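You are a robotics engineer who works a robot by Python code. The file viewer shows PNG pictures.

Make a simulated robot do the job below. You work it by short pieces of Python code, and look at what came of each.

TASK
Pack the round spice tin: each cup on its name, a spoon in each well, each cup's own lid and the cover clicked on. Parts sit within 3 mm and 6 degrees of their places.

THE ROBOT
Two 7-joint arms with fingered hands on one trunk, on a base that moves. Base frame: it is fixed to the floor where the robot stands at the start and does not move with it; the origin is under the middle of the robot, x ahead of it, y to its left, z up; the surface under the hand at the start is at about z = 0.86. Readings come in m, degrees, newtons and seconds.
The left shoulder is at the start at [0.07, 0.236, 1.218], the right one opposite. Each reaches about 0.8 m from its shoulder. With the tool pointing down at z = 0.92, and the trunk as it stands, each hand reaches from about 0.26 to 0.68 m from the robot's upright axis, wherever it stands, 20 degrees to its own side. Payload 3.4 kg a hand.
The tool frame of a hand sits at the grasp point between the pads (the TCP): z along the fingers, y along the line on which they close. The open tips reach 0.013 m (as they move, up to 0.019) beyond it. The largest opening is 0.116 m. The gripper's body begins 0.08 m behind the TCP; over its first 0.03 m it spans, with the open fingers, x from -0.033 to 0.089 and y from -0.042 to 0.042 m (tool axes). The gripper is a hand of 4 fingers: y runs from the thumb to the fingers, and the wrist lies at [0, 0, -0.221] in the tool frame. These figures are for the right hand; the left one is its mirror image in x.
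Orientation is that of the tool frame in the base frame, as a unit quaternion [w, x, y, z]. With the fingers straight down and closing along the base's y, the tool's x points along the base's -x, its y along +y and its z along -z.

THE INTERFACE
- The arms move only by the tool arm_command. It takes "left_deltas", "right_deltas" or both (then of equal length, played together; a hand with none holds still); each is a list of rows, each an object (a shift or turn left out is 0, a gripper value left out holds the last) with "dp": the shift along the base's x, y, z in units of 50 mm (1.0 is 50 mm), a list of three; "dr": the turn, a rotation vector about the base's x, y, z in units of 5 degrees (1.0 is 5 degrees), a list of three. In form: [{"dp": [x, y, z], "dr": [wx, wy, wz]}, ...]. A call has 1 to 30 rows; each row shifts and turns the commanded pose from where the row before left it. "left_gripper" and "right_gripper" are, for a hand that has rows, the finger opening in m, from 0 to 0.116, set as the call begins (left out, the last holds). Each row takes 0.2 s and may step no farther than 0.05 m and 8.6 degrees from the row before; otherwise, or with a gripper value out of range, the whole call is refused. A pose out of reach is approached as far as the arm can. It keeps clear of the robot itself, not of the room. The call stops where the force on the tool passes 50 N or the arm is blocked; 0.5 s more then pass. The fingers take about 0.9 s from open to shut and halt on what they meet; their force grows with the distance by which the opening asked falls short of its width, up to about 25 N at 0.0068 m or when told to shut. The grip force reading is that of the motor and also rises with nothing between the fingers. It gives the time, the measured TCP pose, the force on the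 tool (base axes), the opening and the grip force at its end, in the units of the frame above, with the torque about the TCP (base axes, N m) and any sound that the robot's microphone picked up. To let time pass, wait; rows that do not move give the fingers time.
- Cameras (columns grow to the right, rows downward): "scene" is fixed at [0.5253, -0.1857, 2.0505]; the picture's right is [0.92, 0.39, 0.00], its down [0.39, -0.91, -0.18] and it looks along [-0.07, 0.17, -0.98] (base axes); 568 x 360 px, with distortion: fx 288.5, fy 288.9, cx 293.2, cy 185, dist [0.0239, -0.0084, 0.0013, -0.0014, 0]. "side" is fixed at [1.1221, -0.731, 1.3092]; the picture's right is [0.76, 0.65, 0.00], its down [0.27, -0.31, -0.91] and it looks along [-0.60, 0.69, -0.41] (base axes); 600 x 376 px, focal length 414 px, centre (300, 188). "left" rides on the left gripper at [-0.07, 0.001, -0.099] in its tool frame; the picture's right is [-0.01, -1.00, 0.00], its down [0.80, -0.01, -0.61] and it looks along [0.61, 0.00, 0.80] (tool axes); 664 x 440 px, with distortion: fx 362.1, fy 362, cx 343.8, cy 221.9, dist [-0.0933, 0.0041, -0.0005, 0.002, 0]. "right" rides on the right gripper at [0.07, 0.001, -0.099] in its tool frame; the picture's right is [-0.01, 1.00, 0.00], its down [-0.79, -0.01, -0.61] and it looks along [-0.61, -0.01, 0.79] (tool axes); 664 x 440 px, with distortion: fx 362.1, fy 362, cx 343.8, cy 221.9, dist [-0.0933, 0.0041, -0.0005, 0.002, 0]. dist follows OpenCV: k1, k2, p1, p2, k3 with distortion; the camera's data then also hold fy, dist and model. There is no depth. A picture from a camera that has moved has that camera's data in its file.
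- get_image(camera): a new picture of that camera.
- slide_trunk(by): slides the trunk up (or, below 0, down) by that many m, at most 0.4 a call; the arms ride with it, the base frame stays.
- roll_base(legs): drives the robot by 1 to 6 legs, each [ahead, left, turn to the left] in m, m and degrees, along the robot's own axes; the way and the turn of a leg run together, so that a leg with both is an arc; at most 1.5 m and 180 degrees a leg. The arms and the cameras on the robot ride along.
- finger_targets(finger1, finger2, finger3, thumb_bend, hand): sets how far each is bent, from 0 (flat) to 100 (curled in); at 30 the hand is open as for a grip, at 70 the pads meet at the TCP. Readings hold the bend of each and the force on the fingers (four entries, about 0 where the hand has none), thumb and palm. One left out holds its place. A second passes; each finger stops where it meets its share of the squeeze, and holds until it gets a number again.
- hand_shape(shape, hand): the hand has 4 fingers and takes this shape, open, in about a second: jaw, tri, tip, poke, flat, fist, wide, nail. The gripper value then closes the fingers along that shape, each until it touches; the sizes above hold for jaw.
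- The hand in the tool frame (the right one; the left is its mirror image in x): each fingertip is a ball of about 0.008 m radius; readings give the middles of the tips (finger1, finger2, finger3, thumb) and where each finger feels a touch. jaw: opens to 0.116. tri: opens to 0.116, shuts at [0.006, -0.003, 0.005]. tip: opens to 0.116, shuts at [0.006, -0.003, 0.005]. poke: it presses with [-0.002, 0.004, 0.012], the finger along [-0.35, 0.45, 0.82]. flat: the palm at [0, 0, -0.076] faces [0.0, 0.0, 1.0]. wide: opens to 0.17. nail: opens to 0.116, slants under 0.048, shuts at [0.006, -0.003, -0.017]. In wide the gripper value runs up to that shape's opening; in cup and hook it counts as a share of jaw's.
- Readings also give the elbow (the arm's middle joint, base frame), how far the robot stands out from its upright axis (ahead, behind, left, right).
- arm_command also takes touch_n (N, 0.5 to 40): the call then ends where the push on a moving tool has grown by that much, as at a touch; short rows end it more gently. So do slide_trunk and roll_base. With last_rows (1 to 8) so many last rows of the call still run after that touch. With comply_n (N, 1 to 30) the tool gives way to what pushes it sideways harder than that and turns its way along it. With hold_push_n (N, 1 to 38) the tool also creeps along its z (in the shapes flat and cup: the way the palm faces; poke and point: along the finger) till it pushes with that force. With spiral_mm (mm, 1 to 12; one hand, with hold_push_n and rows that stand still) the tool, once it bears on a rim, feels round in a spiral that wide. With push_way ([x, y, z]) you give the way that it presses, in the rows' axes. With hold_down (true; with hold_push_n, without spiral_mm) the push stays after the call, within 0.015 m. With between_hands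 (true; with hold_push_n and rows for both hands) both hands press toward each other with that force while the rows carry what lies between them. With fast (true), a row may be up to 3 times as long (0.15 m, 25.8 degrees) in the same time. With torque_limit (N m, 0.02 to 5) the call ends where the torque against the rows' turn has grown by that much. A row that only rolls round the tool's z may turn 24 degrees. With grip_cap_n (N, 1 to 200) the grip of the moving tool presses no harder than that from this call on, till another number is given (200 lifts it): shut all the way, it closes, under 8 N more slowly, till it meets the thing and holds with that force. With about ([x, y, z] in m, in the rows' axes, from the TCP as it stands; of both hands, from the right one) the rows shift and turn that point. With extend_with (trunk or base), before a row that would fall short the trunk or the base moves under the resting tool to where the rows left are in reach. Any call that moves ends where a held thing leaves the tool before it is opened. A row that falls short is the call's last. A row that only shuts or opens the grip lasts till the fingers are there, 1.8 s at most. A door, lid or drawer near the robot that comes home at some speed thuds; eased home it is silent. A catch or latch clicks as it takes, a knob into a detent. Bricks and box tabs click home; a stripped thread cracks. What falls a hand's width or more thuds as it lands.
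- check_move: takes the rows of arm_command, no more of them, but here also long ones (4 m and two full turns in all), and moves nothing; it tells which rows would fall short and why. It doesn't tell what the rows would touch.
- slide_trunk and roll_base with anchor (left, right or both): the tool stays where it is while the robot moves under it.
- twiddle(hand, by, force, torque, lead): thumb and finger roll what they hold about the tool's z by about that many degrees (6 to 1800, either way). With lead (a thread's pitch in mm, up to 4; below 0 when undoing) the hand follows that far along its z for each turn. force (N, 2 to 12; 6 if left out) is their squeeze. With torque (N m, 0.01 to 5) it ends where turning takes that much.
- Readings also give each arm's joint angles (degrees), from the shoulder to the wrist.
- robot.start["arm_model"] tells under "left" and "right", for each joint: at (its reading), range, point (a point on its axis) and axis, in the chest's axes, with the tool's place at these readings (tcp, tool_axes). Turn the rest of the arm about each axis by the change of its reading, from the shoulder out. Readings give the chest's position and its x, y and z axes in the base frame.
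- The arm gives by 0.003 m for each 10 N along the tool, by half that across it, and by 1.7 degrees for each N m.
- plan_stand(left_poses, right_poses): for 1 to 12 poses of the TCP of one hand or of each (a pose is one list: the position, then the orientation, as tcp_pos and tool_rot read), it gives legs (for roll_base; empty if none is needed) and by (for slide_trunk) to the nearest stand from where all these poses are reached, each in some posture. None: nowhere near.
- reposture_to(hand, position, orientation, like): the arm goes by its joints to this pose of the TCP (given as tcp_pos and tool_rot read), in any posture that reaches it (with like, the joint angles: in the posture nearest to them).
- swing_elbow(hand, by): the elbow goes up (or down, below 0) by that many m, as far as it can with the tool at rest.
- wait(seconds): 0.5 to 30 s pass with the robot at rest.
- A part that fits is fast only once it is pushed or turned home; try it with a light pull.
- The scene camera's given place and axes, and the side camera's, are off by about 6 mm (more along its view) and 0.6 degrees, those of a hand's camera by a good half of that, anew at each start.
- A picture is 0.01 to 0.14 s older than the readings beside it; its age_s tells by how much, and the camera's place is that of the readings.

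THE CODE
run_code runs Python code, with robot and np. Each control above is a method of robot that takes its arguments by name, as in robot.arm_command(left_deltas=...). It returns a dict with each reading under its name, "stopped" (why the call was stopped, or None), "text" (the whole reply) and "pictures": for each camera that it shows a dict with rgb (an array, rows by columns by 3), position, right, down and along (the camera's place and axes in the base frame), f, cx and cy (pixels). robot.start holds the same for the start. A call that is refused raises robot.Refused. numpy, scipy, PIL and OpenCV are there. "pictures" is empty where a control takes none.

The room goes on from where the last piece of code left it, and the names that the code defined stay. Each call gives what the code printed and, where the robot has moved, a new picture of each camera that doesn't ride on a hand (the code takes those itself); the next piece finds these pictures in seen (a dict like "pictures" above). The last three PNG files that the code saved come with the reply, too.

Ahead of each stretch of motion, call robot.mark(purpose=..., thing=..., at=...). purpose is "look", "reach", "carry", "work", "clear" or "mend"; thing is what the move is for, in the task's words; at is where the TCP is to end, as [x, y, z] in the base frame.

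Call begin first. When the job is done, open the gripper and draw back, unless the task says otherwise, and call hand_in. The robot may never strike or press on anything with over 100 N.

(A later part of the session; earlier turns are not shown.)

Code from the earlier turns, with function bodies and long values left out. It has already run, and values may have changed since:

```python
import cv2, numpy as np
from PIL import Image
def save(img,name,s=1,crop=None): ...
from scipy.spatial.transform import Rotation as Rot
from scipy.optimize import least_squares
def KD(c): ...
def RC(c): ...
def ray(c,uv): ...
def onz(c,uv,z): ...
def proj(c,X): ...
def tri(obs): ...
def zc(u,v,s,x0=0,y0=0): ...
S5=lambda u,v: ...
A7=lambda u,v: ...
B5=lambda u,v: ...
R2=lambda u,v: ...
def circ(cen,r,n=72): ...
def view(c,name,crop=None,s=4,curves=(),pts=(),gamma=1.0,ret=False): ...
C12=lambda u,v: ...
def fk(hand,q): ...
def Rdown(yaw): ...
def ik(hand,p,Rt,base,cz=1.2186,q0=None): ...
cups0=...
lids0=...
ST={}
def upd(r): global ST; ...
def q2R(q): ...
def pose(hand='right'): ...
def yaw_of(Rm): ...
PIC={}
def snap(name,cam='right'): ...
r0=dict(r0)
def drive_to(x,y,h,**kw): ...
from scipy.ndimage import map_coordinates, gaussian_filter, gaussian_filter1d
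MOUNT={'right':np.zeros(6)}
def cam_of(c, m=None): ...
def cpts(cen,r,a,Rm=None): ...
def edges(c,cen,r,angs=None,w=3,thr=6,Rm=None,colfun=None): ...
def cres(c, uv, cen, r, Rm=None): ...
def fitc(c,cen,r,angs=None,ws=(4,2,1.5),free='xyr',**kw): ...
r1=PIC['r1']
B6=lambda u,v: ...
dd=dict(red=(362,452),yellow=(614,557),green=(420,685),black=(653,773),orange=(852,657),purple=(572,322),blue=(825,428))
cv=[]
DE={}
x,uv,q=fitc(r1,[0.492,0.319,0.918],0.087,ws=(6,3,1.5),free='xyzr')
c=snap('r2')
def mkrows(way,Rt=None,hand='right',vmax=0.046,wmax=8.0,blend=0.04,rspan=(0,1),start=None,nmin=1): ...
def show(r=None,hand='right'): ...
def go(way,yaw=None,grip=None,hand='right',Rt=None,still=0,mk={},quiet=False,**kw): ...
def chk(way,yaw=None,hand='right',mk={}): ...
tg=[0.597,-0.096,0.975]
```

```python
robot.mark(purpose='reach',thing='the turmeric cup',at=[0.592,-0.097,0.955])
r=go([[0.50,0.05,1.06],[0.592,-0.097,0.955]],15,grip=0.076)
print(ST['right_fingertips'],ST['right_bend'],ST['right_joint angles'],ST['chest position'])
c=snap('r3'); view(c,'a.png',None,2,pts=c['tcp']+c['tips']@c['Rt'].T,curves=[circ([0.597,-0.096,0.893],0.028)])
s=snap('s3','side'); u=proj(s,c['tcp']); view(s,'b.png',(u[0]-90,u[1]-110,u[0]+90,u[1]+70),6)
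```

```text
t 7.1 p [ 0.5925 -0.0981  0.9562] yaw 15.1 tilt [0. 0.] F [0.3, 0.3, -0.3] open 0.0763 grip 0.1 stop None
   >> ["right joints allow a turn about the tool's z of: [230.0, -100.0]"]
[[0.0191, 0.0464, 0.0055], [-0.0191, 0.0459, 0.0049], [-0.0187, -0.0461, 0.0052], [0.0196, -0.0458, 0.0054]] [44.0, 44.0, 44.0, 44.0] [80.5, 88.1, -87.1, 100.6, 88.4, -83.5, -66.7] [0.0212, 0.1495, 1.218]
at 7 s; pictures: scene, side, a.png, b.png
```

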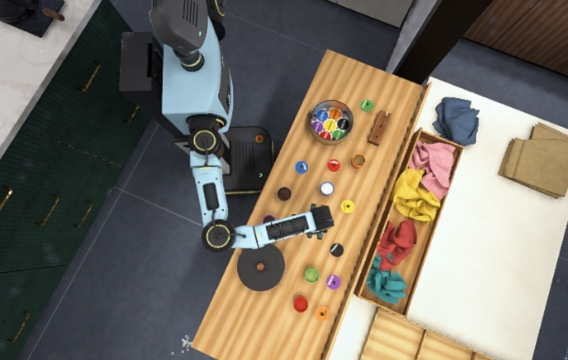

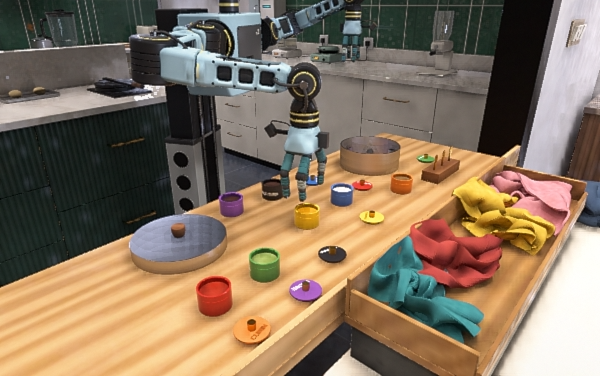

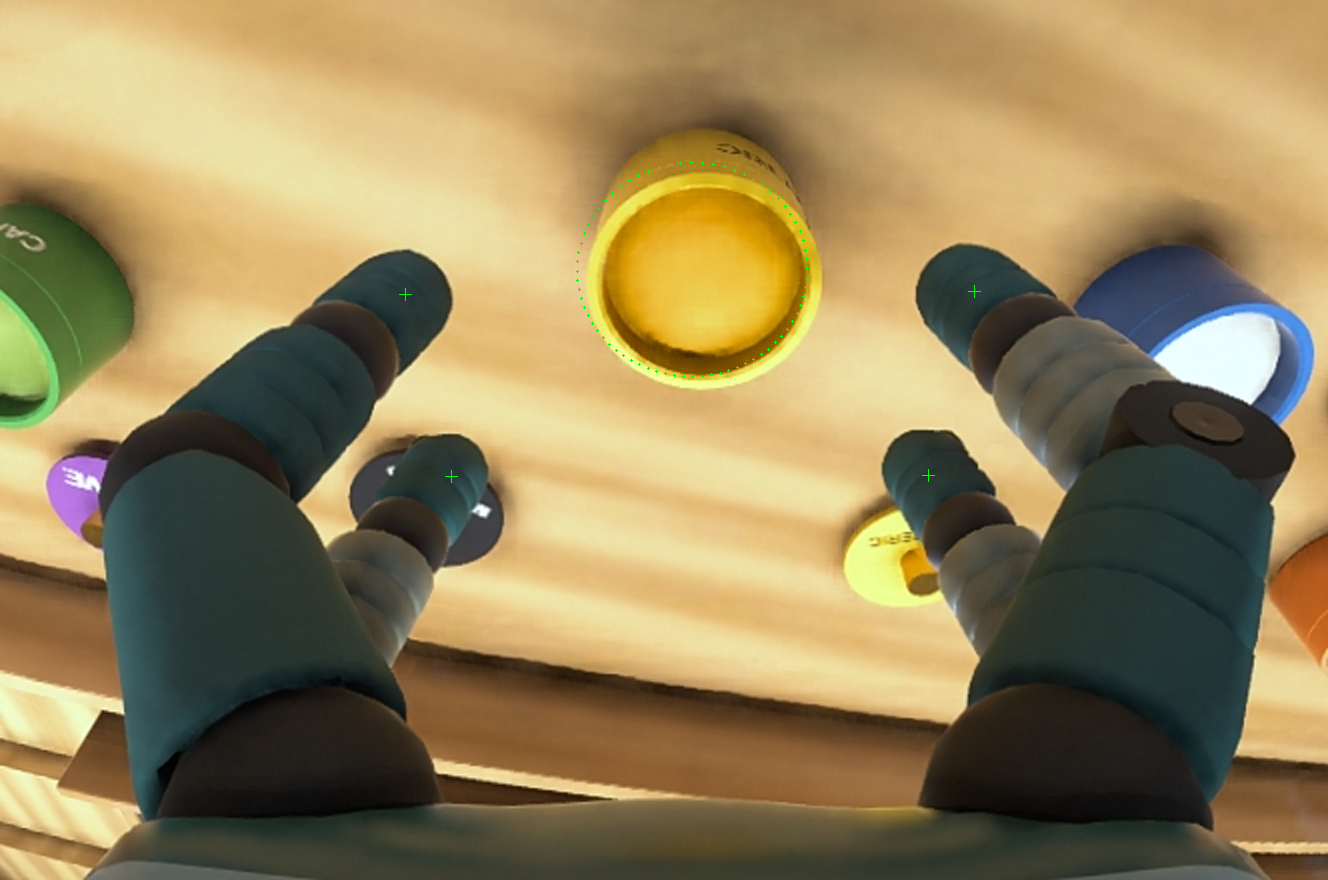

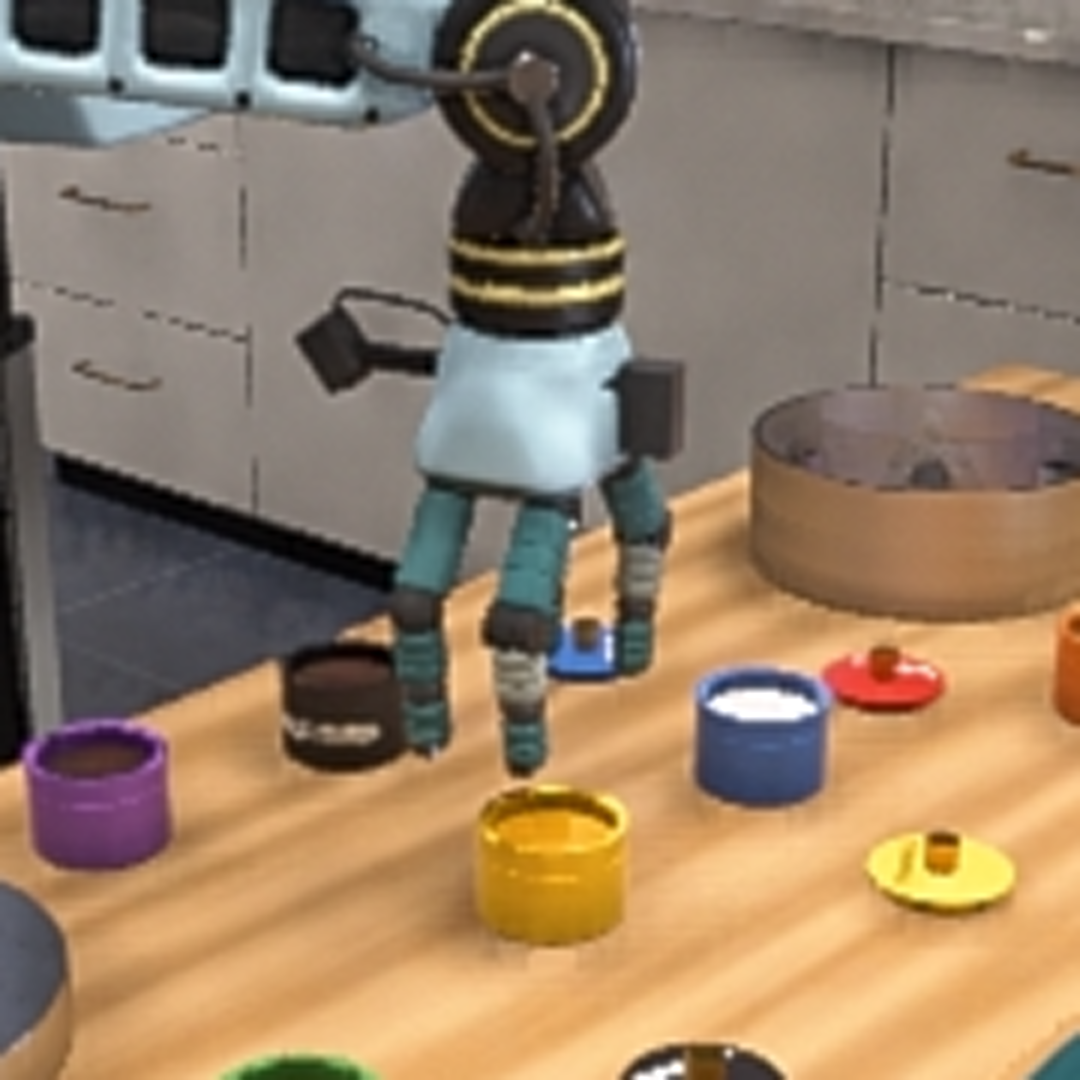

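```python
r2=PIC['r2'];r3=PIC['r3']
x,uv,q=fitc(r3,[0.5995,-0.0925,0.893],0.028,ws=(4,2,1.5));print(x,q)
xi,uv,q=fitc(r3,x[:3],0.0243,ws=(2,1.5));print(xi,q)
view(r3,'a.png',(280,50,430,205),7,curves=[circ(x[:3],x[3]),circ(xi[:3],xi[3]),circ([x[0],x[1],0.855],x[3])])
tp=r3['tcp']+r3['tips']@r3['Rt'].T
ims=[view(r3,None,(u[0]-40,u[1]-40,u[0]+40,u[1]+40),7,pts=tp,ret=True,gamma=0.6)[:560,:560] for u in proj(r3,tp)]
Image.fromarray(np.vstack([np.hstack([ims[3],ims[0]]),np.hstack([ims[2],ims[1]])])).save('b.png')
```

```text
[ 0.5993 -0.0924  0.893   0.0289] (72, 0.11)
[ 0.5988 -0.0926  0.893   0.0251] (72, 0.11)
at 7 s; pictures: a.png, b.png
```

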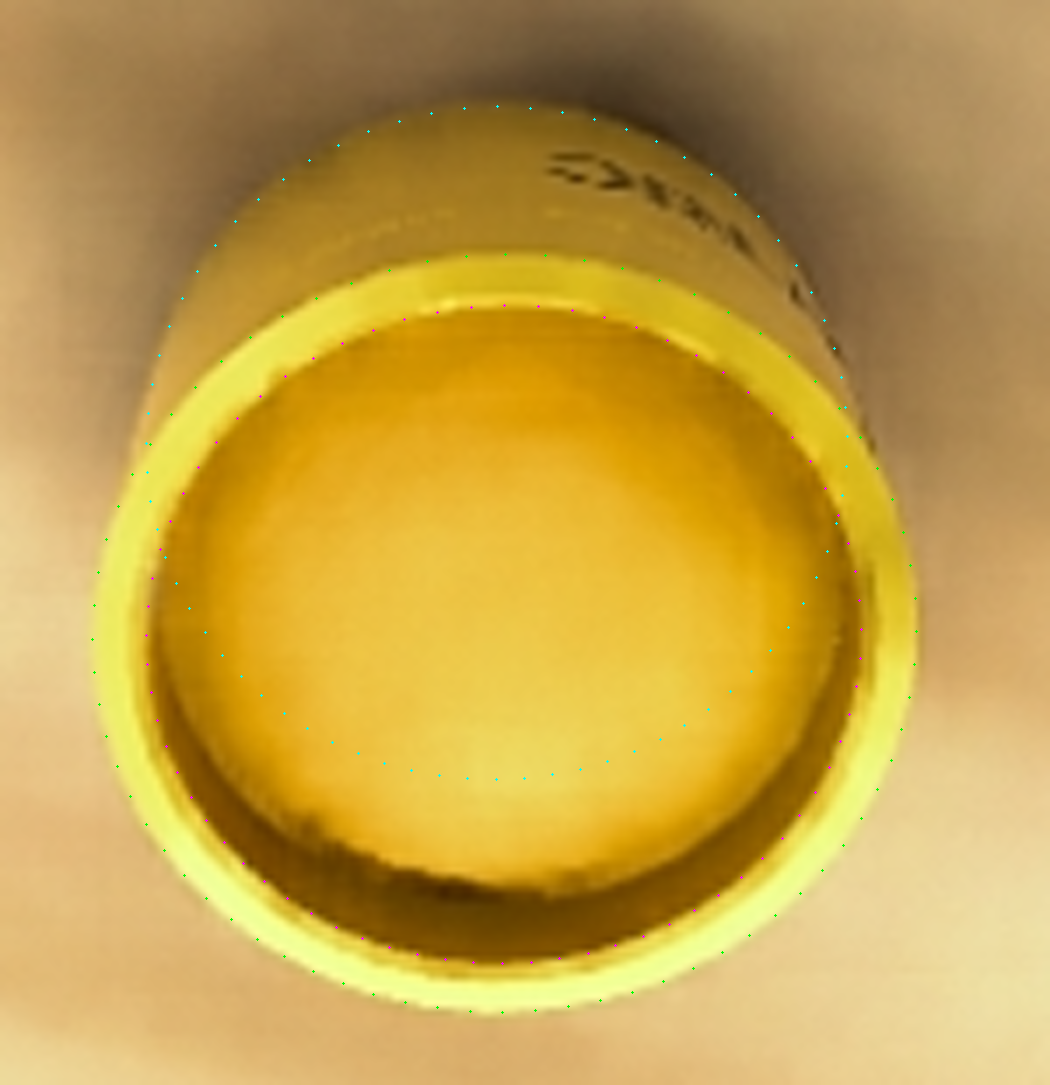

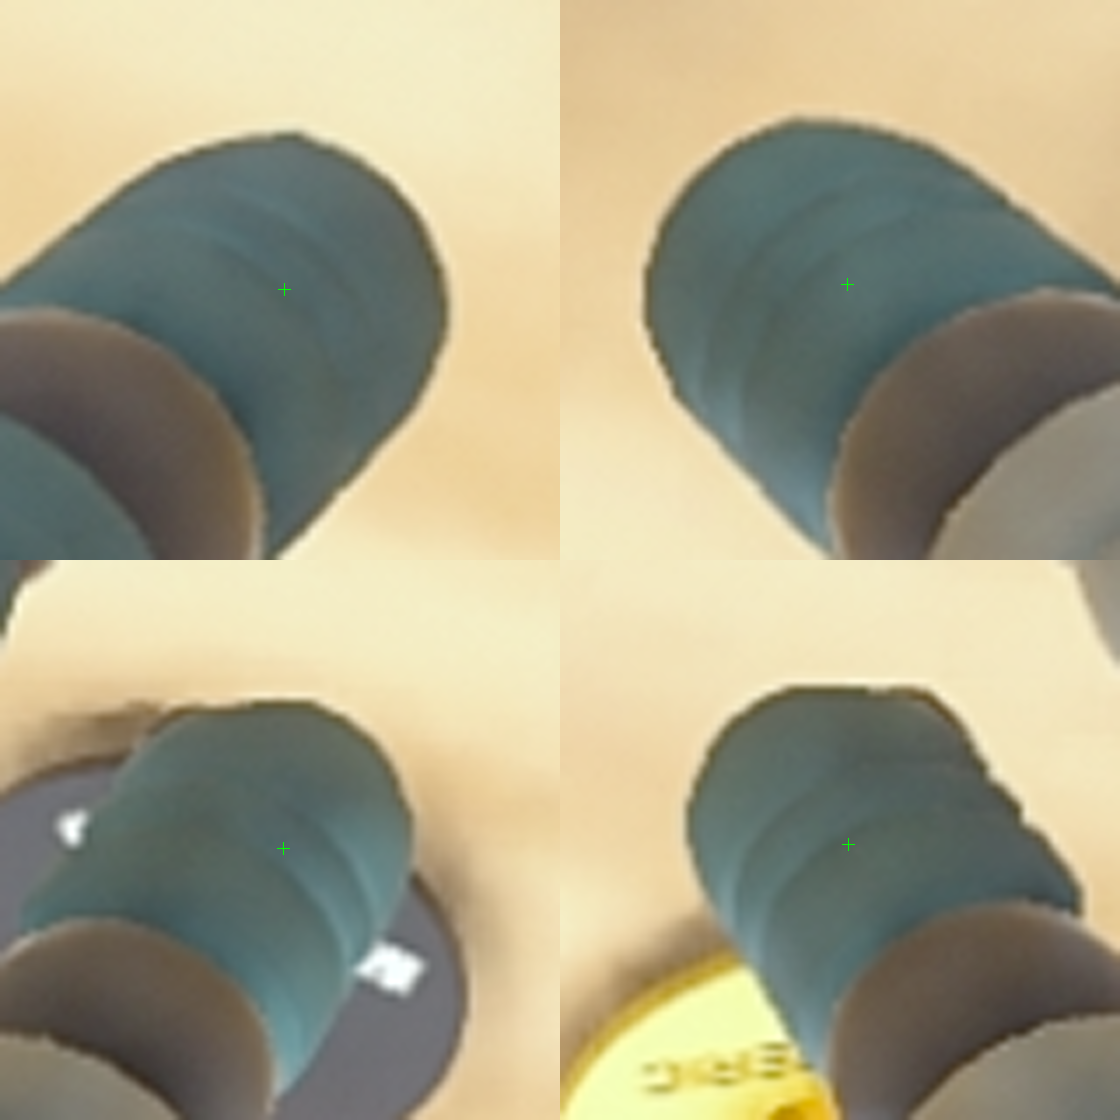

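```python
# generic bundle: G = named scalars, OBS = (picture, edge points, function G->(centre,radius))
G=dict(zrim=0.894,rcup=0.0285,zlid=0.8625,rlid=0.028,zfloor=0.86,rdisc=0.027,pitch=0.0578,tx=0.503,ty=0.322,ta=np.radians(29.5),ztin=0.918,rtin=0.090)
OBS=[]
SL=dict(black=0,orange=60,blue=120,purple=180,red=240,green=300)
def slot(k,g=None):
    g=G if g is None else g
    if k=='yellow': return np.array([g['tx'],g['ty']])
    a=g['ta']+np.radians(SL[k]); return np.array([g['tx']+g['pitch']*np.cos(a),g['ty']+g['pitch']*np.sin(a)])
def model(key,g):
    t,k=key
    if t=='cup': return np.array([g['cx_'+k],g['cy_'+k],g['zrim']]),g['rcup']
    if t=='lid': return np.array([g['lx_'+k],g['ly_'+k],g['zlid']]),g['rlid']
    if t=='disc': return np.r_[slot(k,g),g['zfloor']],g['rdisc']
    if t=='tin': return np.array([g['tx'],g['ty'],g['ztin']]),g['rtin']
    if t=='tin_in': return np.array([g['tx'],g['ty'],g['ztin']]),g['rtin_in']
    if t=='seated': return np.array([g['sx_'+k],g['sy_'+k],g['zseat']]),g['rcup']
for k,v in cups0.items(): G['cx_'+k],G['cy_'+k]=v[0]+0.004,v[1]+0.002
for k,v in lids0.items(): G['lx_'+k],G['ly_'+k]=v[0]+0.004,v[1]+0.002
G['lx_green'],G['ly_green']=onz(r2,R2(709,528),0.8625)[:2]
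def addobs(pn,key,angs=None,ws=(4,2,1.5),init=None,free='xy',**kw):
    c=cam_of(PIC[pn]); cen,r=model(key,G)
    if init is not None: cen=np.r_[init[:2],cen[2]]
    x,uv,q=fitc(c,cen,r,angs,ws,free=free,**kw)
    OBS[:]=[o for o in OBS if not(o[0]==pn and o[1]==key)]
    OBS.append((pn,key,uv)); print(pn,key,x,q); return circ(x[:3],x[3])
cv=[addobs('r0',('cup',k),free='xyr',ws=(2.5,1.5,1.2),init=onz(r0,R2(*u),0.894)) for k,u in dict(purple=(360,236),black=(587,249),yellow=(529,471),blue=(737,463),orange=(946,542)).items()]
cv+=[addobs('r0',('lid',k),free='xyr',ws=(2.5,1.5,1.2),init=onz(r0,R2(*u),0.8625)) for k,u in dict(blue=(821,261),red=(889,424),yellow=(690,543),black=(473,562)).items()]
view(r0,'a.png',(140,70,510,305),3.5,curves=cv)
cv=[addobs('r2',('cup','blue'),free='xyr',ws=(2.5,1.5,1.2),init=onz(r2,R2(129,322),0.894))]
cv+=[addobs('r2',('lid',k),free='xyr',ws=(2.5,1.5,1.2),init=onz(r2,R2(*u),0.8625)) for k,u in dict(blue=(246,138),yellow=(112,406),green=(709,528)).items()]
cv+=[addobs('r2',('disc',k),ws=(2,1.5,1.2)) for k in SL]
cv+=[addobs('r2',('tin',''),free='xyr',ws=(3,1.2,1.0),init=[0.503,0.322])]
view(r2,'b.png',(30,30,390,290),3.5,curves=cv)
cv=[addobs('r3',('cup','yellow'),free='xyr',init=x)]
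cv+=[addobs('r3',('cup','blue'),free='xyr',init=[0.593,0.051],angs=np.arange(40,220,3))]
cv+=[addobs('r3',('lid','yellow'),init=[0.703,0.018],angs=np.arange(170,360,4))]
view(r3,'c.png',None,2,curves=cv)
```

```text
r0 ('cup', 'purple') [ 0.4227 -0.1705  0.894   0.0265] (54, 0.29)
r0 ('cup', 'black') [ 0.4367 -0.0416  0.894   0.0282] (72, 0.1)
r0 ('cup', 'yellow') [ 0.5971 -0.0972  0.894   0.0261] (59, 0.32)
r0 ('cup', 'blue') [0.5932 0.0482 0.894  0.027 ] (51, 0.29)
r0 ('cup', 'orange') [0.6684 0.2094 0.894  0.026 ] (58, 0.27)
r0 ('lid', 'blue') [0.4577 0.0972 0.8625 0.028 ] (72, 0.11)
r0 ('lid', 'red') [0.5818 0.1582 0.8625 0.028 ] (64, 0.18)
r0 ('lid', 'yellow') [0.7012 0.0156 0.8625 0.0284] (72, 0.19)
r0 ('lid', 'black') [ 0.7227 -0.1682  0.8625  0.0288] (65, 0.34)
r2 ('cup', 'blue') [0.5951 0.0455 0.894  0.0275] (62, 0.36)
r2 ('lid', 'blue') [0.4593 0.0954 0.8625 0.0281] (72, 0.1)
r2 ('lid', 'yellow') [0.7034 0.0135 0.8625 0.0284] (56, 0.15)
r2 ('lid', 'green') [0.6196 0.4716 0.8625 0.0279] (65, 0.19)
r2 ('disc', 'black') [0.5525 0.3491 0.86   0.027 ] (70, 0.17)
r2 ('disc', 'orange') [0.5026 0.3787 0.86   0.027 ] (65, 0.2)
r2 ('disc', 'blue') [0.4524 0.3503 0.86   0.027 ] (41, 0.21)
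r2 ('disc', 'purple') [0.4519 0.2925 0.86   0.027 ] (40, 0.2)
r2 ('disc', 'red') [0.5016 0.263  0.86   0.027 ] (62, 0.19)
r2 ('disc', 'green') [0.552  0.2912 0.86   0.027 ] (65, 0.21)
r2 ('tin', '') [0.5043 0.3215 0.918  0.0915] (69, 0.19)
r3 ('cup', 'yellow') [ 0.5988 -0.0925  0.894   0.0288] (72, 0.11)
r3 ('cup', 'blue') [0.5913 0.0537 0.894  0.0251] (41, 0.26)
r3 ('lid', 'yellow') [0.7015 0.0214 0.8625 0.028 ] (36, 0.15)
at 7 s; pictures: a.png, b.png, c.png
```

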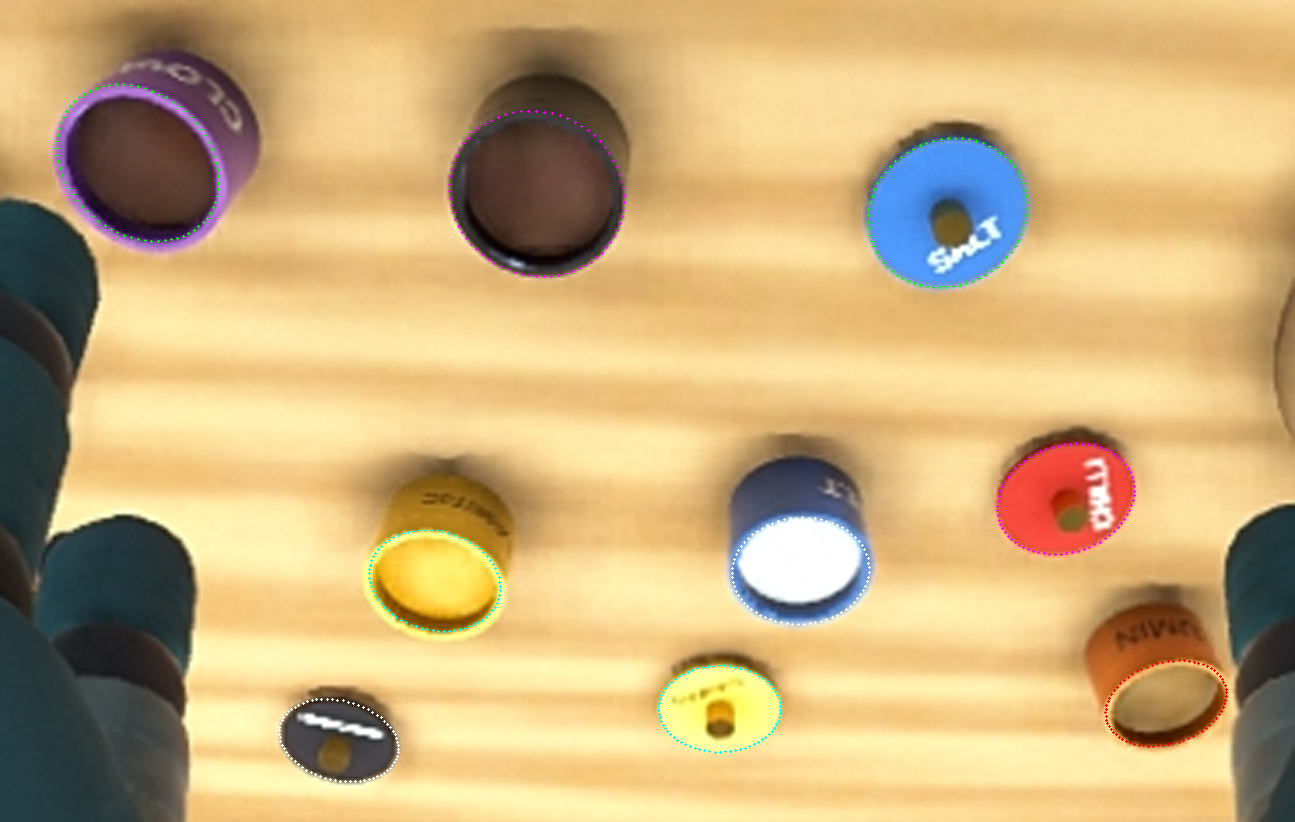

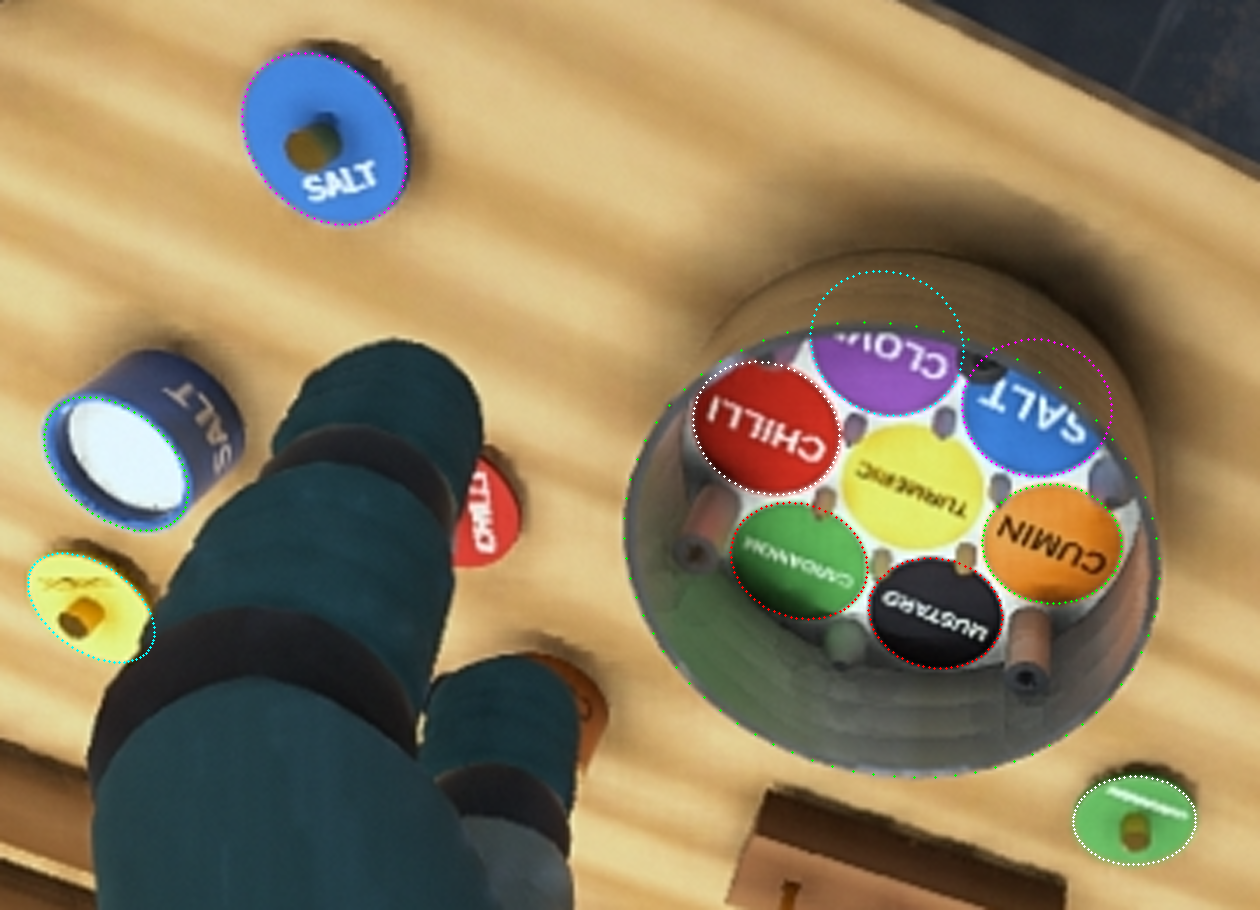

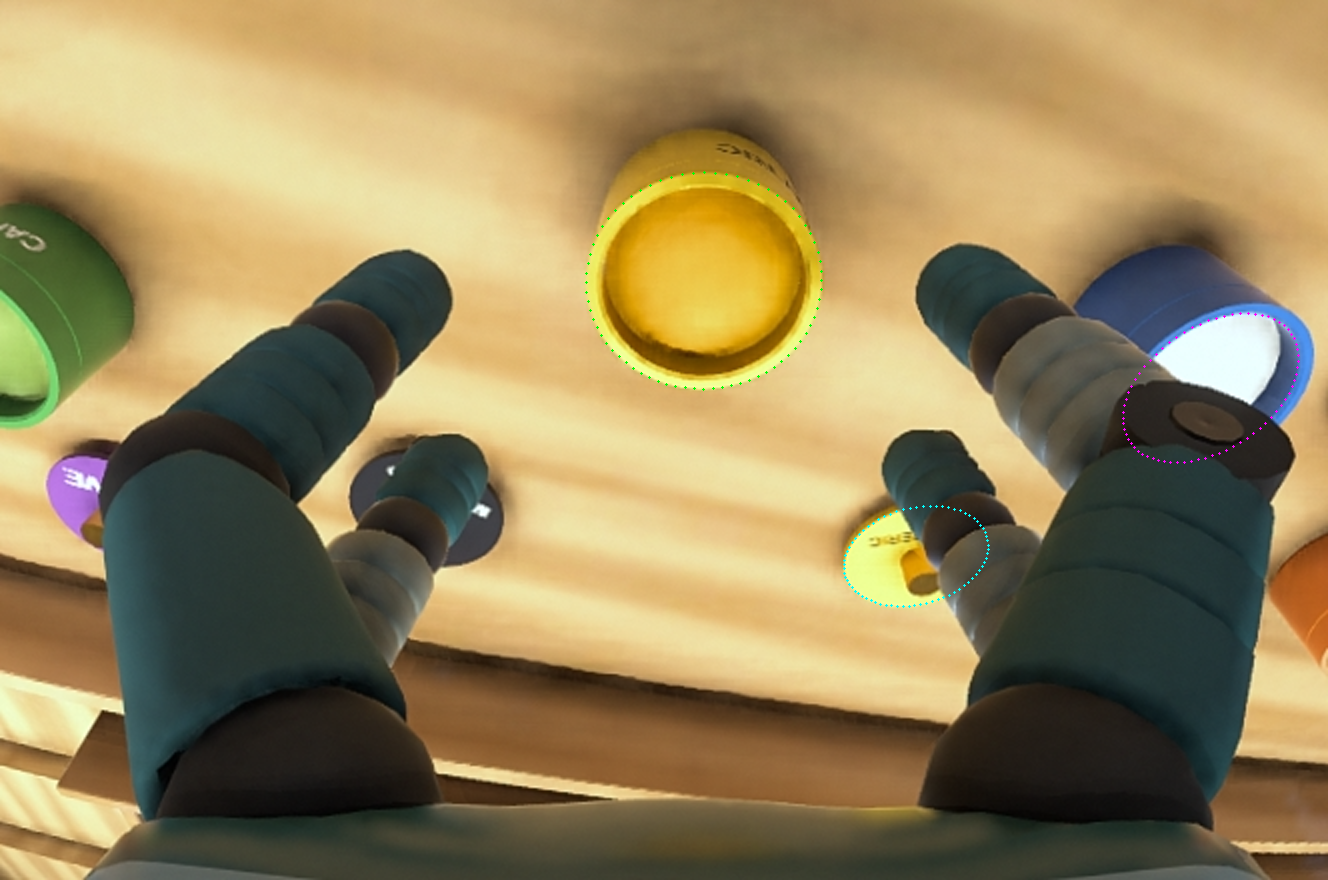

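```python
FREE_R={('r0',('cup',k)) for k in ('purple','yellow','blue','orange')}|{('r2',('cup','blue')),('r3',('cup','blue')),('r0',('lid','black'))}
PRIOR={}   # name:(value,sigma)
PP={}      # per picture pose corrections
PSIG={'r0':(0.001,0.15),'r2':(0.001,0.15)}
EXTRA=[]
def cam_pp(c,m,pp):
    d=cam_of(c,m); d=dict(d); Rr=Rot.from_rotvec(pp[3:]).as_matrix()
    d['position']=d['position']+pp[:3]
    for k in('right','down','along'): d[k]=Rr@d[k]
    return d
def bundle(obs=None,fix=(),verbose=True,mount=True):
    obs=OBS if obs is None else obs
    class Tr(dict):
        def __getitem__(s,k): used.add(k); return dict.__getitem__(s,k)
    used=set(); t=Tr(G)
    for o in obs: model(o[1],t)
    names=sorted(used-set(fix)); pics=sorted({o[0] for o in obs})
    # cache rays in camera frame
    dc=[ray(PIC[o[0]],o[2])@RC(PIC[o[0]]) for o in obs]
    x0=np.r_[MOUNT['right'],[G[n] for n in names],np.concatenate([PP.get(p,np.zeros(6)) for p in pics]),np.zeros(len(obs))]
    nn=len(names); npc=len(pics)
    def f(x,split=False):
        m=x[:6] if mount else MOUNT['right']; g={**G,**dict(zip(names,x[6:6+nn]))}; pp=x[6+nn:6+nn+6*npc].reshape(-1,6); dr=x[6+nn+6*npc:]
        cams={p:cam_pp(PIC[p],m,pp[i]) for i,p in enumerate(pics)}; out=[]
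        for i,o in enumerate(obs):
            c=cams[o[0]]; cen,r=model(o[1],g); d=dc[i]@np.stack([c['right'],c['down'],c['along']],0); p=c['position']
            tt=(cen[2]-p[2])/d[:,2]; v=p+d*tt[:,None]-cen; rr=np.linalg.norm(v,axis=1); u=v/rr[:,None]
            n_=np.cross(np.cross([0,0,1.],u),d); n_/=np.linalg.norm(n_,axis=1,keepdims=True)
            e=(rr-r)*np.abs((n_*u).sum(1))/tt*c['f']-dr[i]
            out.append(e if split else e/0.2/np.sqrt(max(len(e)/8,1)))
        if split: return out
        out.append(np.array([dr[i]/(5 if (o[0],o[1]) in FREE_R else 0.15) for i,o in enumerate(obs)]))
        out.append(x[:3]/0.003); out.append(x[3:6]/np.radians(0.35))
        for i,p in enumerate(pics):
            a,b=PSIG.get(p,(0.0003,0.06)); out.append(pp[i,:3]/a); out.append(pp[i,3:]/np.radians(b))
        out.append(np.array([(g[n]-v)/s for n,(v,s) in PRIOR.items()]))
        out.append((x[6:6+nn]-x0[6:6+nn])/0.1)
        for e in EXTRA: out.append(np.atleast_1d(e(m,g)))
        return np.concatenate(out)
    s=least_squares(f,x0,x_scale=np.r_[np.full(6+nn+6*npc,1e-3),np.ones(len(obs))],max_nfev=15)
    x=s.x; sd_=np.sqrt(np.diag(np.linalg.pinv(s.jac.T@s.jac,1e-15)))
    if mount: MOUNT['right']=x[:6]
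    G.update(dict(zip(names,x[6:6+nn])))
    for i,p in enumerate(pics): PP[p]=x[6+nn+6*i:12+nn+6*i]
    if verbose:
        print('cost',round(s.cost,1),'mount mm',(x[:3]*1e3).round(2),'+-',(sd_[:3]*1e3).round(2),'deg',np.degrees(x[3:6]).round(2),'+-',np.degrees(sd_[3:6]).round(2))
        print('; '.join('%s %.4f(%.1f)'%(n,G[n],sd_[6+i]*1e3) for i,n in enumerate(names)))
        if verbose>1:
            for p in pics: print(p,(PP[p][:3]*1e3).round(1),np.degrees(PP[p][3:]).round(2))
            print([(o[0],o[1][1],round(float(np.sqrt(np.mean(e**2))),2)) for o,e in zip(obs,f(x,True))])
def tipsym(m,g): return (proj(cam_of(r3,m),r3['tcp']+r3['Rt']@[0,0,0.005])[0]-342.1)/0.7
EXTRA.append(tipsym)
bundle(verbose=2)
c=cam_of(r3); x,uv,q=fitc(c,[G['cx_yellow'],G['cy_yellow'],0.855],G['rcup'],np.arange(125,265,3),free='z');print('cup bottom',x,q)
```

```text
cost 133.7 mount mm [ 0.92  0.07 -0.03] +- [2.46 0.36 3.  ] deg [-0.22  0.05 -0.08] +- [0.1  0.12 0.15]
cx_black 0.4363(2.4); cx_blue 0.5905(2.5); cx_orange 0.6638(2.7); cx_purple 0.4237(2.5); cx_yellow 0.5962(2.5); cy_black -0.0387(0.8); cy_blue 0.0517(0.9); cy_orange 0.2124(1.2); cy_purple -0.1671(0.9); cy_yellow -0.0925(0.7); lx_black 0.7212(2.6); lx_blue 0.4563(2.4); lx_green 0.6146(2.8); lx_red 0.5790(2.6); lx_yellow 0.6984(2.6); ly_black -0.1618(1.0); ly_blue 0.0997(0.9); ly_green 0.4749(1.5); ly_red 0.1614(1.0); ly_yellow 0.0207(0.9); pitch 0.0582(9.4); rcup 0.0282(0.1); rdisc 0.0272(4.4); rlid 0.0279(0.1); rtin 0.0911(14.7); ta 0.5178(2.6); tx 0.5005(39.1); ty 0.3243(6.2); zfloor 0.8578(68.5); zlid 0.8645(3.1); zrim 0.8967(3.1); ztin 0.9196(58.5)
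r0 [2.2 0.8 0.8] [-0.19  0.12  0.45]
r2 [-0.9 -0.1  0.1] [ 0.12 -0.04  0.28]
r3 [-0.1 -0.1 -0.1] [ 0.03  0.   -0.11]
[('r0', 'purple', 0.29), ('r0', 'black', 0.1), ('r0', 'yellow', 0.41), ('r0', 'blue', 0.28), ('r0', 'orange', 0.34), ('r0', 'blue', 0.13), ('r0', 'red', 0.18), ('r0', 'yellow', 0.18), ('r0', 'black', 0.27), ('r2', 'blue', 0.32), ('r2', 'blue', 0.12), ('r2', 'yellow', 0.13), ('r2', 'green', 0.18), ('r2', 'black', 0.16), ('r2', 'orange', 0.2), ('r2', 'blue', 0.19), ('r2', 'purple', 0.15), ('r2', 'red', 0.19), ('r2', 'green', 0.22), ('r2', '', 0.18), ('r3', 'yellow', 0.12), ('r3', 'blue', 0.37), ('r3', 'yellow', 0.11)]
cup bottom [ 0.5962 -0.0925  0.8589  0.0282] (41, 0.22)
at 7 s; pictures: none, as the robot has not moved
```

```python
robot.mark(purpose='reach',thing='the turmeric cup',at=[0.5962,-0.0925,0.894])
r=go([[0.5962,-0.0925,0.925],[0.5962,-0.0925,0.894]],15,mk=dict(vmax=0.02))
c=snap('r4')
cv=[addobs('r4',('cup','yellow'),free='xyr',ws=(5,2,1.5))]
r=upd(robot.arm_command(right_deltas=[dict(dp=[0,0,0])],right_gripper=0.041)); show(r)
def fing(): print('tips',ST['right_fingertips'],'bend',ST['right_bend'],'ff',ST['right_finger forces'],[ (k,v) for k,v in ST.items() if 'touch' in k])
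fing()
c2=snap('r5'); view(c,'a.png',None,1.5,curves=cv); view(c2,'b.png',None,2)
```

```text
t 8.4 p [ 0.5955 -0.0906  0.8939] yaw 15.1 tilt [-0.11 -0.02] F [0.0, 0.1, 0.2] open 0.0763 grip 0.0 stop None
   >> ["right joints allow a turn about the tool's z of: [230.0, -100.0]"]
r4 ('cup', 'yellow') [ 0.5951 -0.092   0.8967  0.0281] (68, 0.13)
t 9.9 p [ 0.5953 -0.0906  0.8939] yaw 15.1 tilt [0. 0.] F [0.6, 0.1, -0.6] open 0.0421 grip 4.4 stop None
   >> ["right joints allow a turn about the tool's z of: [230.0, -100.0]"]
tips [[0.019, 0.0264, 0.004], [-0.0188, 0.0277, 0.0042], [-0.0186, -0.0288, 0.0033], [0.0198, -0.0271, 0.0042]] bend [57.0, 56.0, 56.0, 55.0] ff [5.7, 6.3, 6.4, 0.0, 4.4, 0.0] [('right_touch', [[0.0152, 0.0237, 0.004], [-0.0148, 0.0239, 0.0031], [-0.0158, -0.0233, 0.0034], [0.0159, -0.024, 0.0039]])]
at 10 s; pictures: scene, side, a.png, b.png
```

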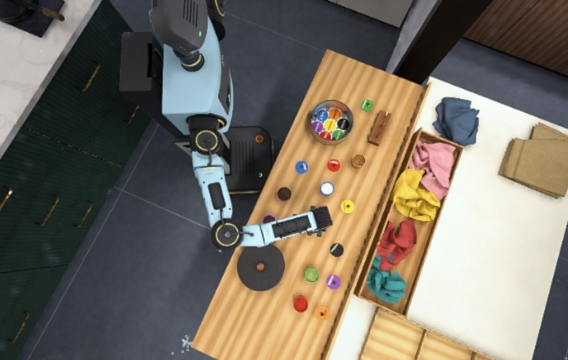

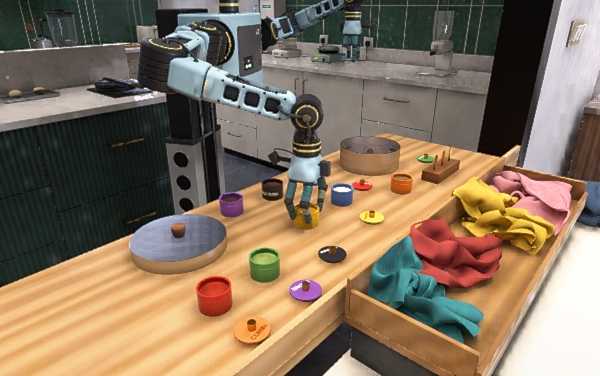

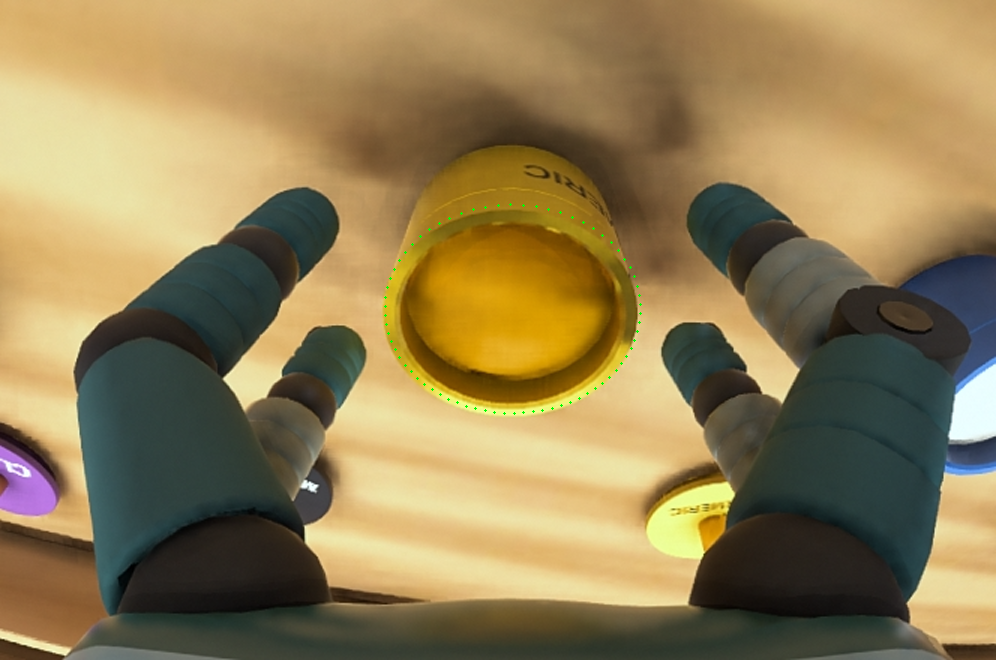

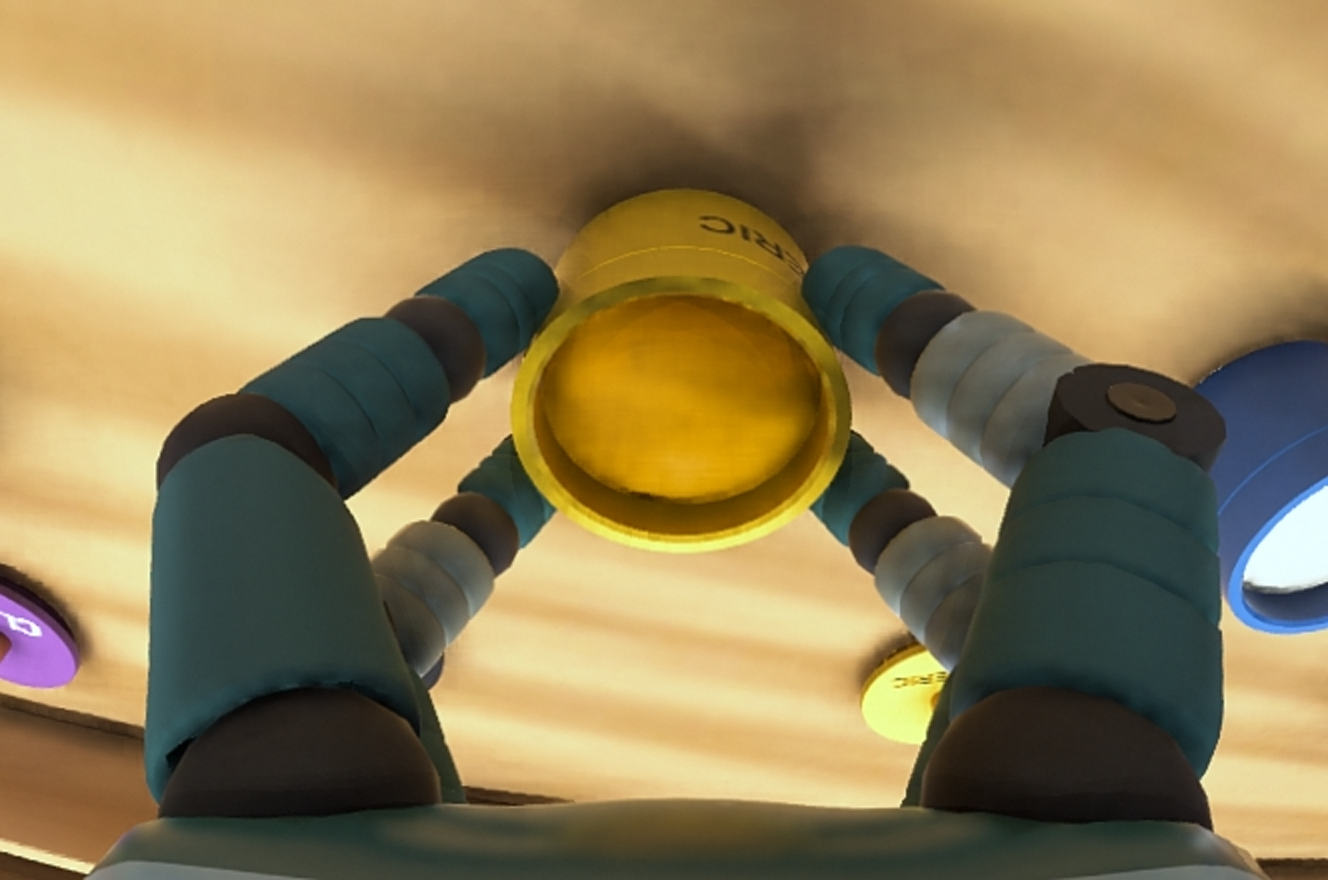

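```python
OBS[:]=[o for o in OBS if o[0]!='r4']
robot.mark(purpose='carry',thing='the turmeric cup',at=[0.502,0.324,0.897])
p,_=pose()
r=go([[p[0],p[1],0.985],[0.52,0.25,0.985],[0.502,0.324,0.972]],45); fing(); print(ST['right_joint angles'])
c=snap('r6'); cc=cam_of(c)
G['zfloor']=0.862
view(cc,'a.png',None,2,curves=[circ(np.r_[slot(k),0.862],0.027) for k in SL])
```

```text
t 14.1 p [0.5004 0.3241 0.9732] yaw 44.7 tilt [ 0.19 -0.17] F [0.9, -0.3, -0.8] open 0.0425 grip 4.9 stop None
   >> ["right joints allow a turn about the tool's z of: [220.0, -120.0]"]
tips [[0.0194, 0.0279, 0.0041], [-0.019, 0.0289, 0.004], [-0.0186, -0.0288, 0.0033], [0.0198, -0.0271, 0.0042]] bend [56.0, 56.0, 55.0, 56.0] ff [2.2, 2.8, 2.8, 0.1, 1.4, 0.0] [('right_touch', [[0.0141, 0.0234, 0.0047], [-0.016, 0.0245, 0.0033], [-0.0156, -0.0238, 0.0041], [0.0153, -0.0233, 0.0046]])]
[86.3, 20.5, -89.2, 81.9, 86.4, -89.0, -47.6]
at 14 s; pictures: scene, side, a.png
```

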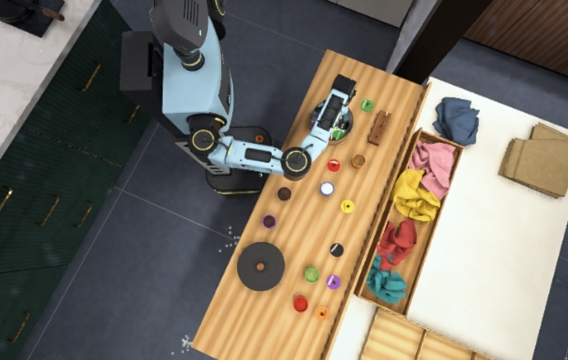

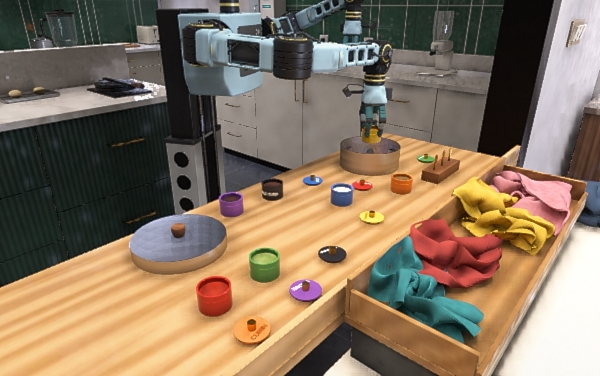

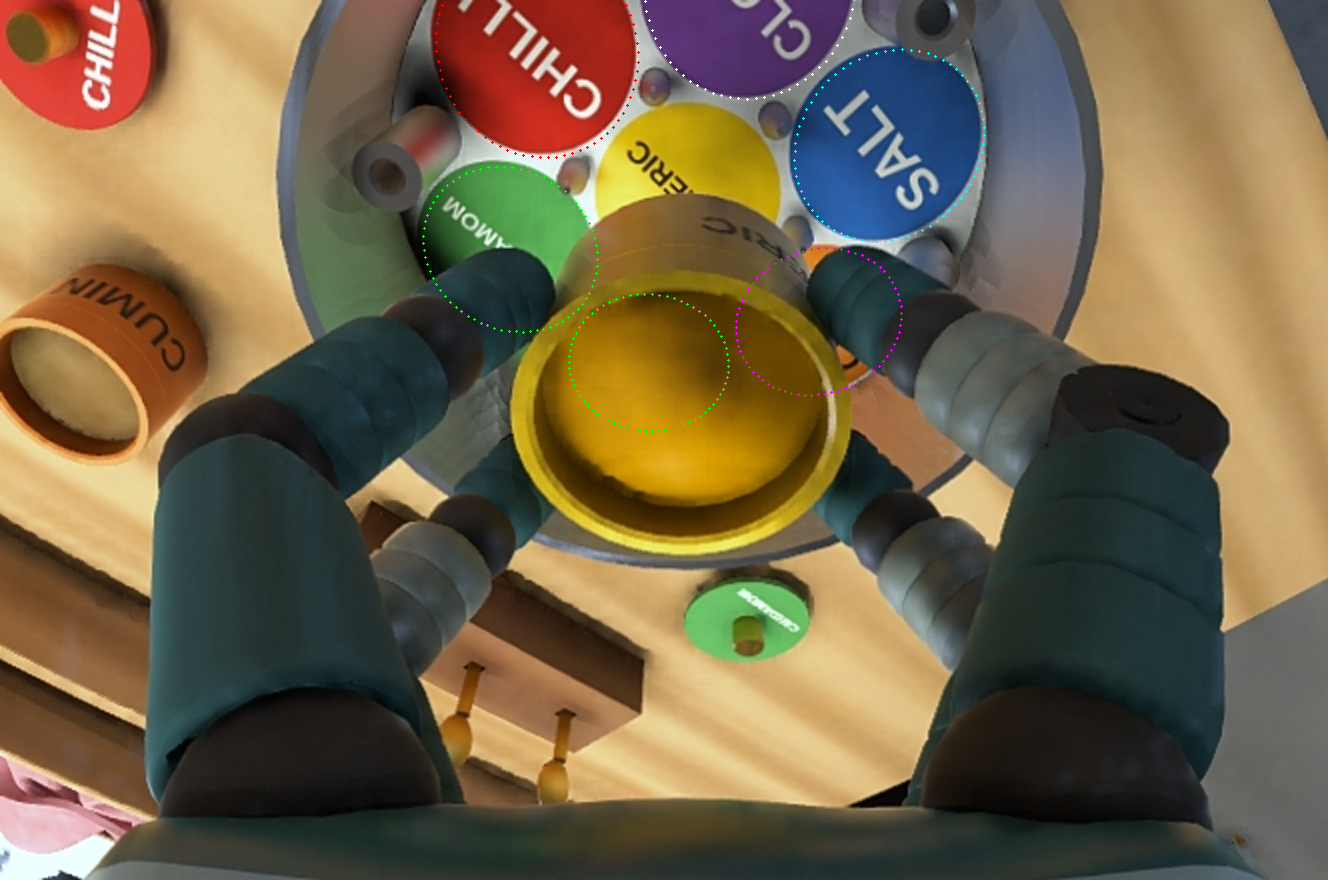

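```python
r6=PIC['r6']
def tipmask(c,hand_open=None):
    return None
def A(a,b,st=3): return np.arange(a,b,st)
cv=[addobs('r6',('disc','red'),A(-10,170),free='xyr'),addobs('r6',('disc','blue'),A(-120,180),free='xyr'),addobs('r6',('disc','purple'),A(-30,120),free='xyr'),addobs('r6',('disc','yellow'),A(135,315),free='xyr',ws=(3,2,1.5)),
    addobs('r6',('disc','green'),A(170,310),free='xy'),
    addobs('r6',('tin',''),np.r_[A(-105,-40,1.5),A(100,175,1.5),A(25,65,1.5)],free='xyr',ws=(3,2,1.5)),addobs('r6',('lid','green'),free='xyr'),addobs('r6',('lid','red'),A(20,170),free='xy')]
PSIG.update({'r0':(0.002,0.4),'r2':(0.001,0.25),'r3':(0.0004,0.15),'r6':(0.0004,0.15)})
bundle(verbose=2)
view(cam_of(r6),'a.png',None,2,curves=[circ(*model(o[1],G)) for o in OBS if o[0]=='r6'])
```

```text
r6 ('disc', 'red') [0.4998 0.2645 0.862  0.0273] (56, 0.06)
r6 ('disc', 'blue') [0.4508 0.3523 0.862  0.0273] (100, 0.09)
r6 ('disc', 'purple') [0.4501 0.2943 0.862  0.0273] (50, 0.06)
r6 ('disc', 'yellow') [0.5006 0.3225 0.862  0.0272] (58, 0.1)
r6 ('disc', 'green') [0.5505 0.2928 0.862  0.0272] (41, 0.08)
r6 ('tin', '') [0.5014 0.3262 0.9196 0.0916] (69, 0.34)
r6 ('lid', 'green') [0.619  0.4742 0.8645 0.0281] (68, 0.16)
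r6 ('lid', 'red') [0.5776 0.1626 0.8645 0.0279] (24, 0.35)
cost 660.0 mount mm [ 3.7  -1.77  0.06] +- [1.77 0.36 2.99] deg [-1.08  0.68 -0.27] +- [0.11 0.12 0.13]
cx_black 0.4316(1.6); cx_blue 0.5840(1.8); cx_orange 0.6546(1.9); cx_purple 0.4202(1.7); cx_yellow 0.5906(1.9); cy_black -0.0416(0.8); cy_blue 0.0509(0.9); cy_orange 0.2118(1.2); cy_purple -0.1712(0.8); cy_yellow -0.0938(0.8); lx_black 0.7155(2.2); lx_blue 0.4510(1.6); lx_green 0.6135(1.7); lx_red 0.5718(1.7); lx_yellow 0.6917(2.0); ly_black -0.1613(1.0); ly_blue 0.0981(0.9); ly_green 0.4756(1.6); ly_red 0.1618(1.0); ly_yellow 0.0204(1.0); pitch 0.0583(0.2); rcup 0.0281(0.1); rdisc 0.0275(0.1); rlid 0.0282(0.1); rtin 0.0889(0.3); ta 0.5136(2.1); tx 0.4943(1.5); ty 0.3230(1.2); zfloor 0.8601(3.1); zlid 0.8611(3.1); zrim 0.8953(3.1); ztin 0.9234(3.1)
r0 [ 5.8 -1.8  5.3] [-0.98  0.54  0.83]
r2 [-0.4 -1.5  2.7] [ 0.16 -0.44 -0.09]
r3 [-0.4  0.3 -1. ] [-0.44  0.12  0.03]
r6 [0.3 0.  0.3] [ 0.54  0.52 -0.06]
[('r0', 'purple', 0.29), ('r0', 'black', 0.1), ('r0', 'yellow', 0.36), ('r0', 'blue', 0.31), ('r0', 'orange', 0.29), ('r0', 'blue', 0.36), ('r0', 'red', 0.43), ('r0', 'yellow', 0.18), ('r0', 'black', 0.24), ('r2', 'blue', 0.38), ('r2', 'blue', 0.39), ('r2', 'yellow', 0.29), ('r2', 'green', 0.18), ('r2', 'black', 0.22), ('r2', 'orange', 0.28), ('r2', 'blue', 0.29), ('r2', 'purple', 0.32), ('r2', 'red', 0.34), ('r2', 'green', 0.34), ('r2', '', 0.61), ('r3', 'yellow', 0.19), ('r3', 'blue', 0.39), ('r3', 'yellow', 0.15), ('r6', 'red', 0.4), ('r6', 'blue', 0.26), ('r6', 'purple', 0.45), ('r6', 'yellow', 0.83), ('r6', 'green', 0.44), ('r6', '', 1.25), ('r6', 'green', 0.36), ('r6', 'red', 0.46)]
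at 14 s; pictures: a.png
```

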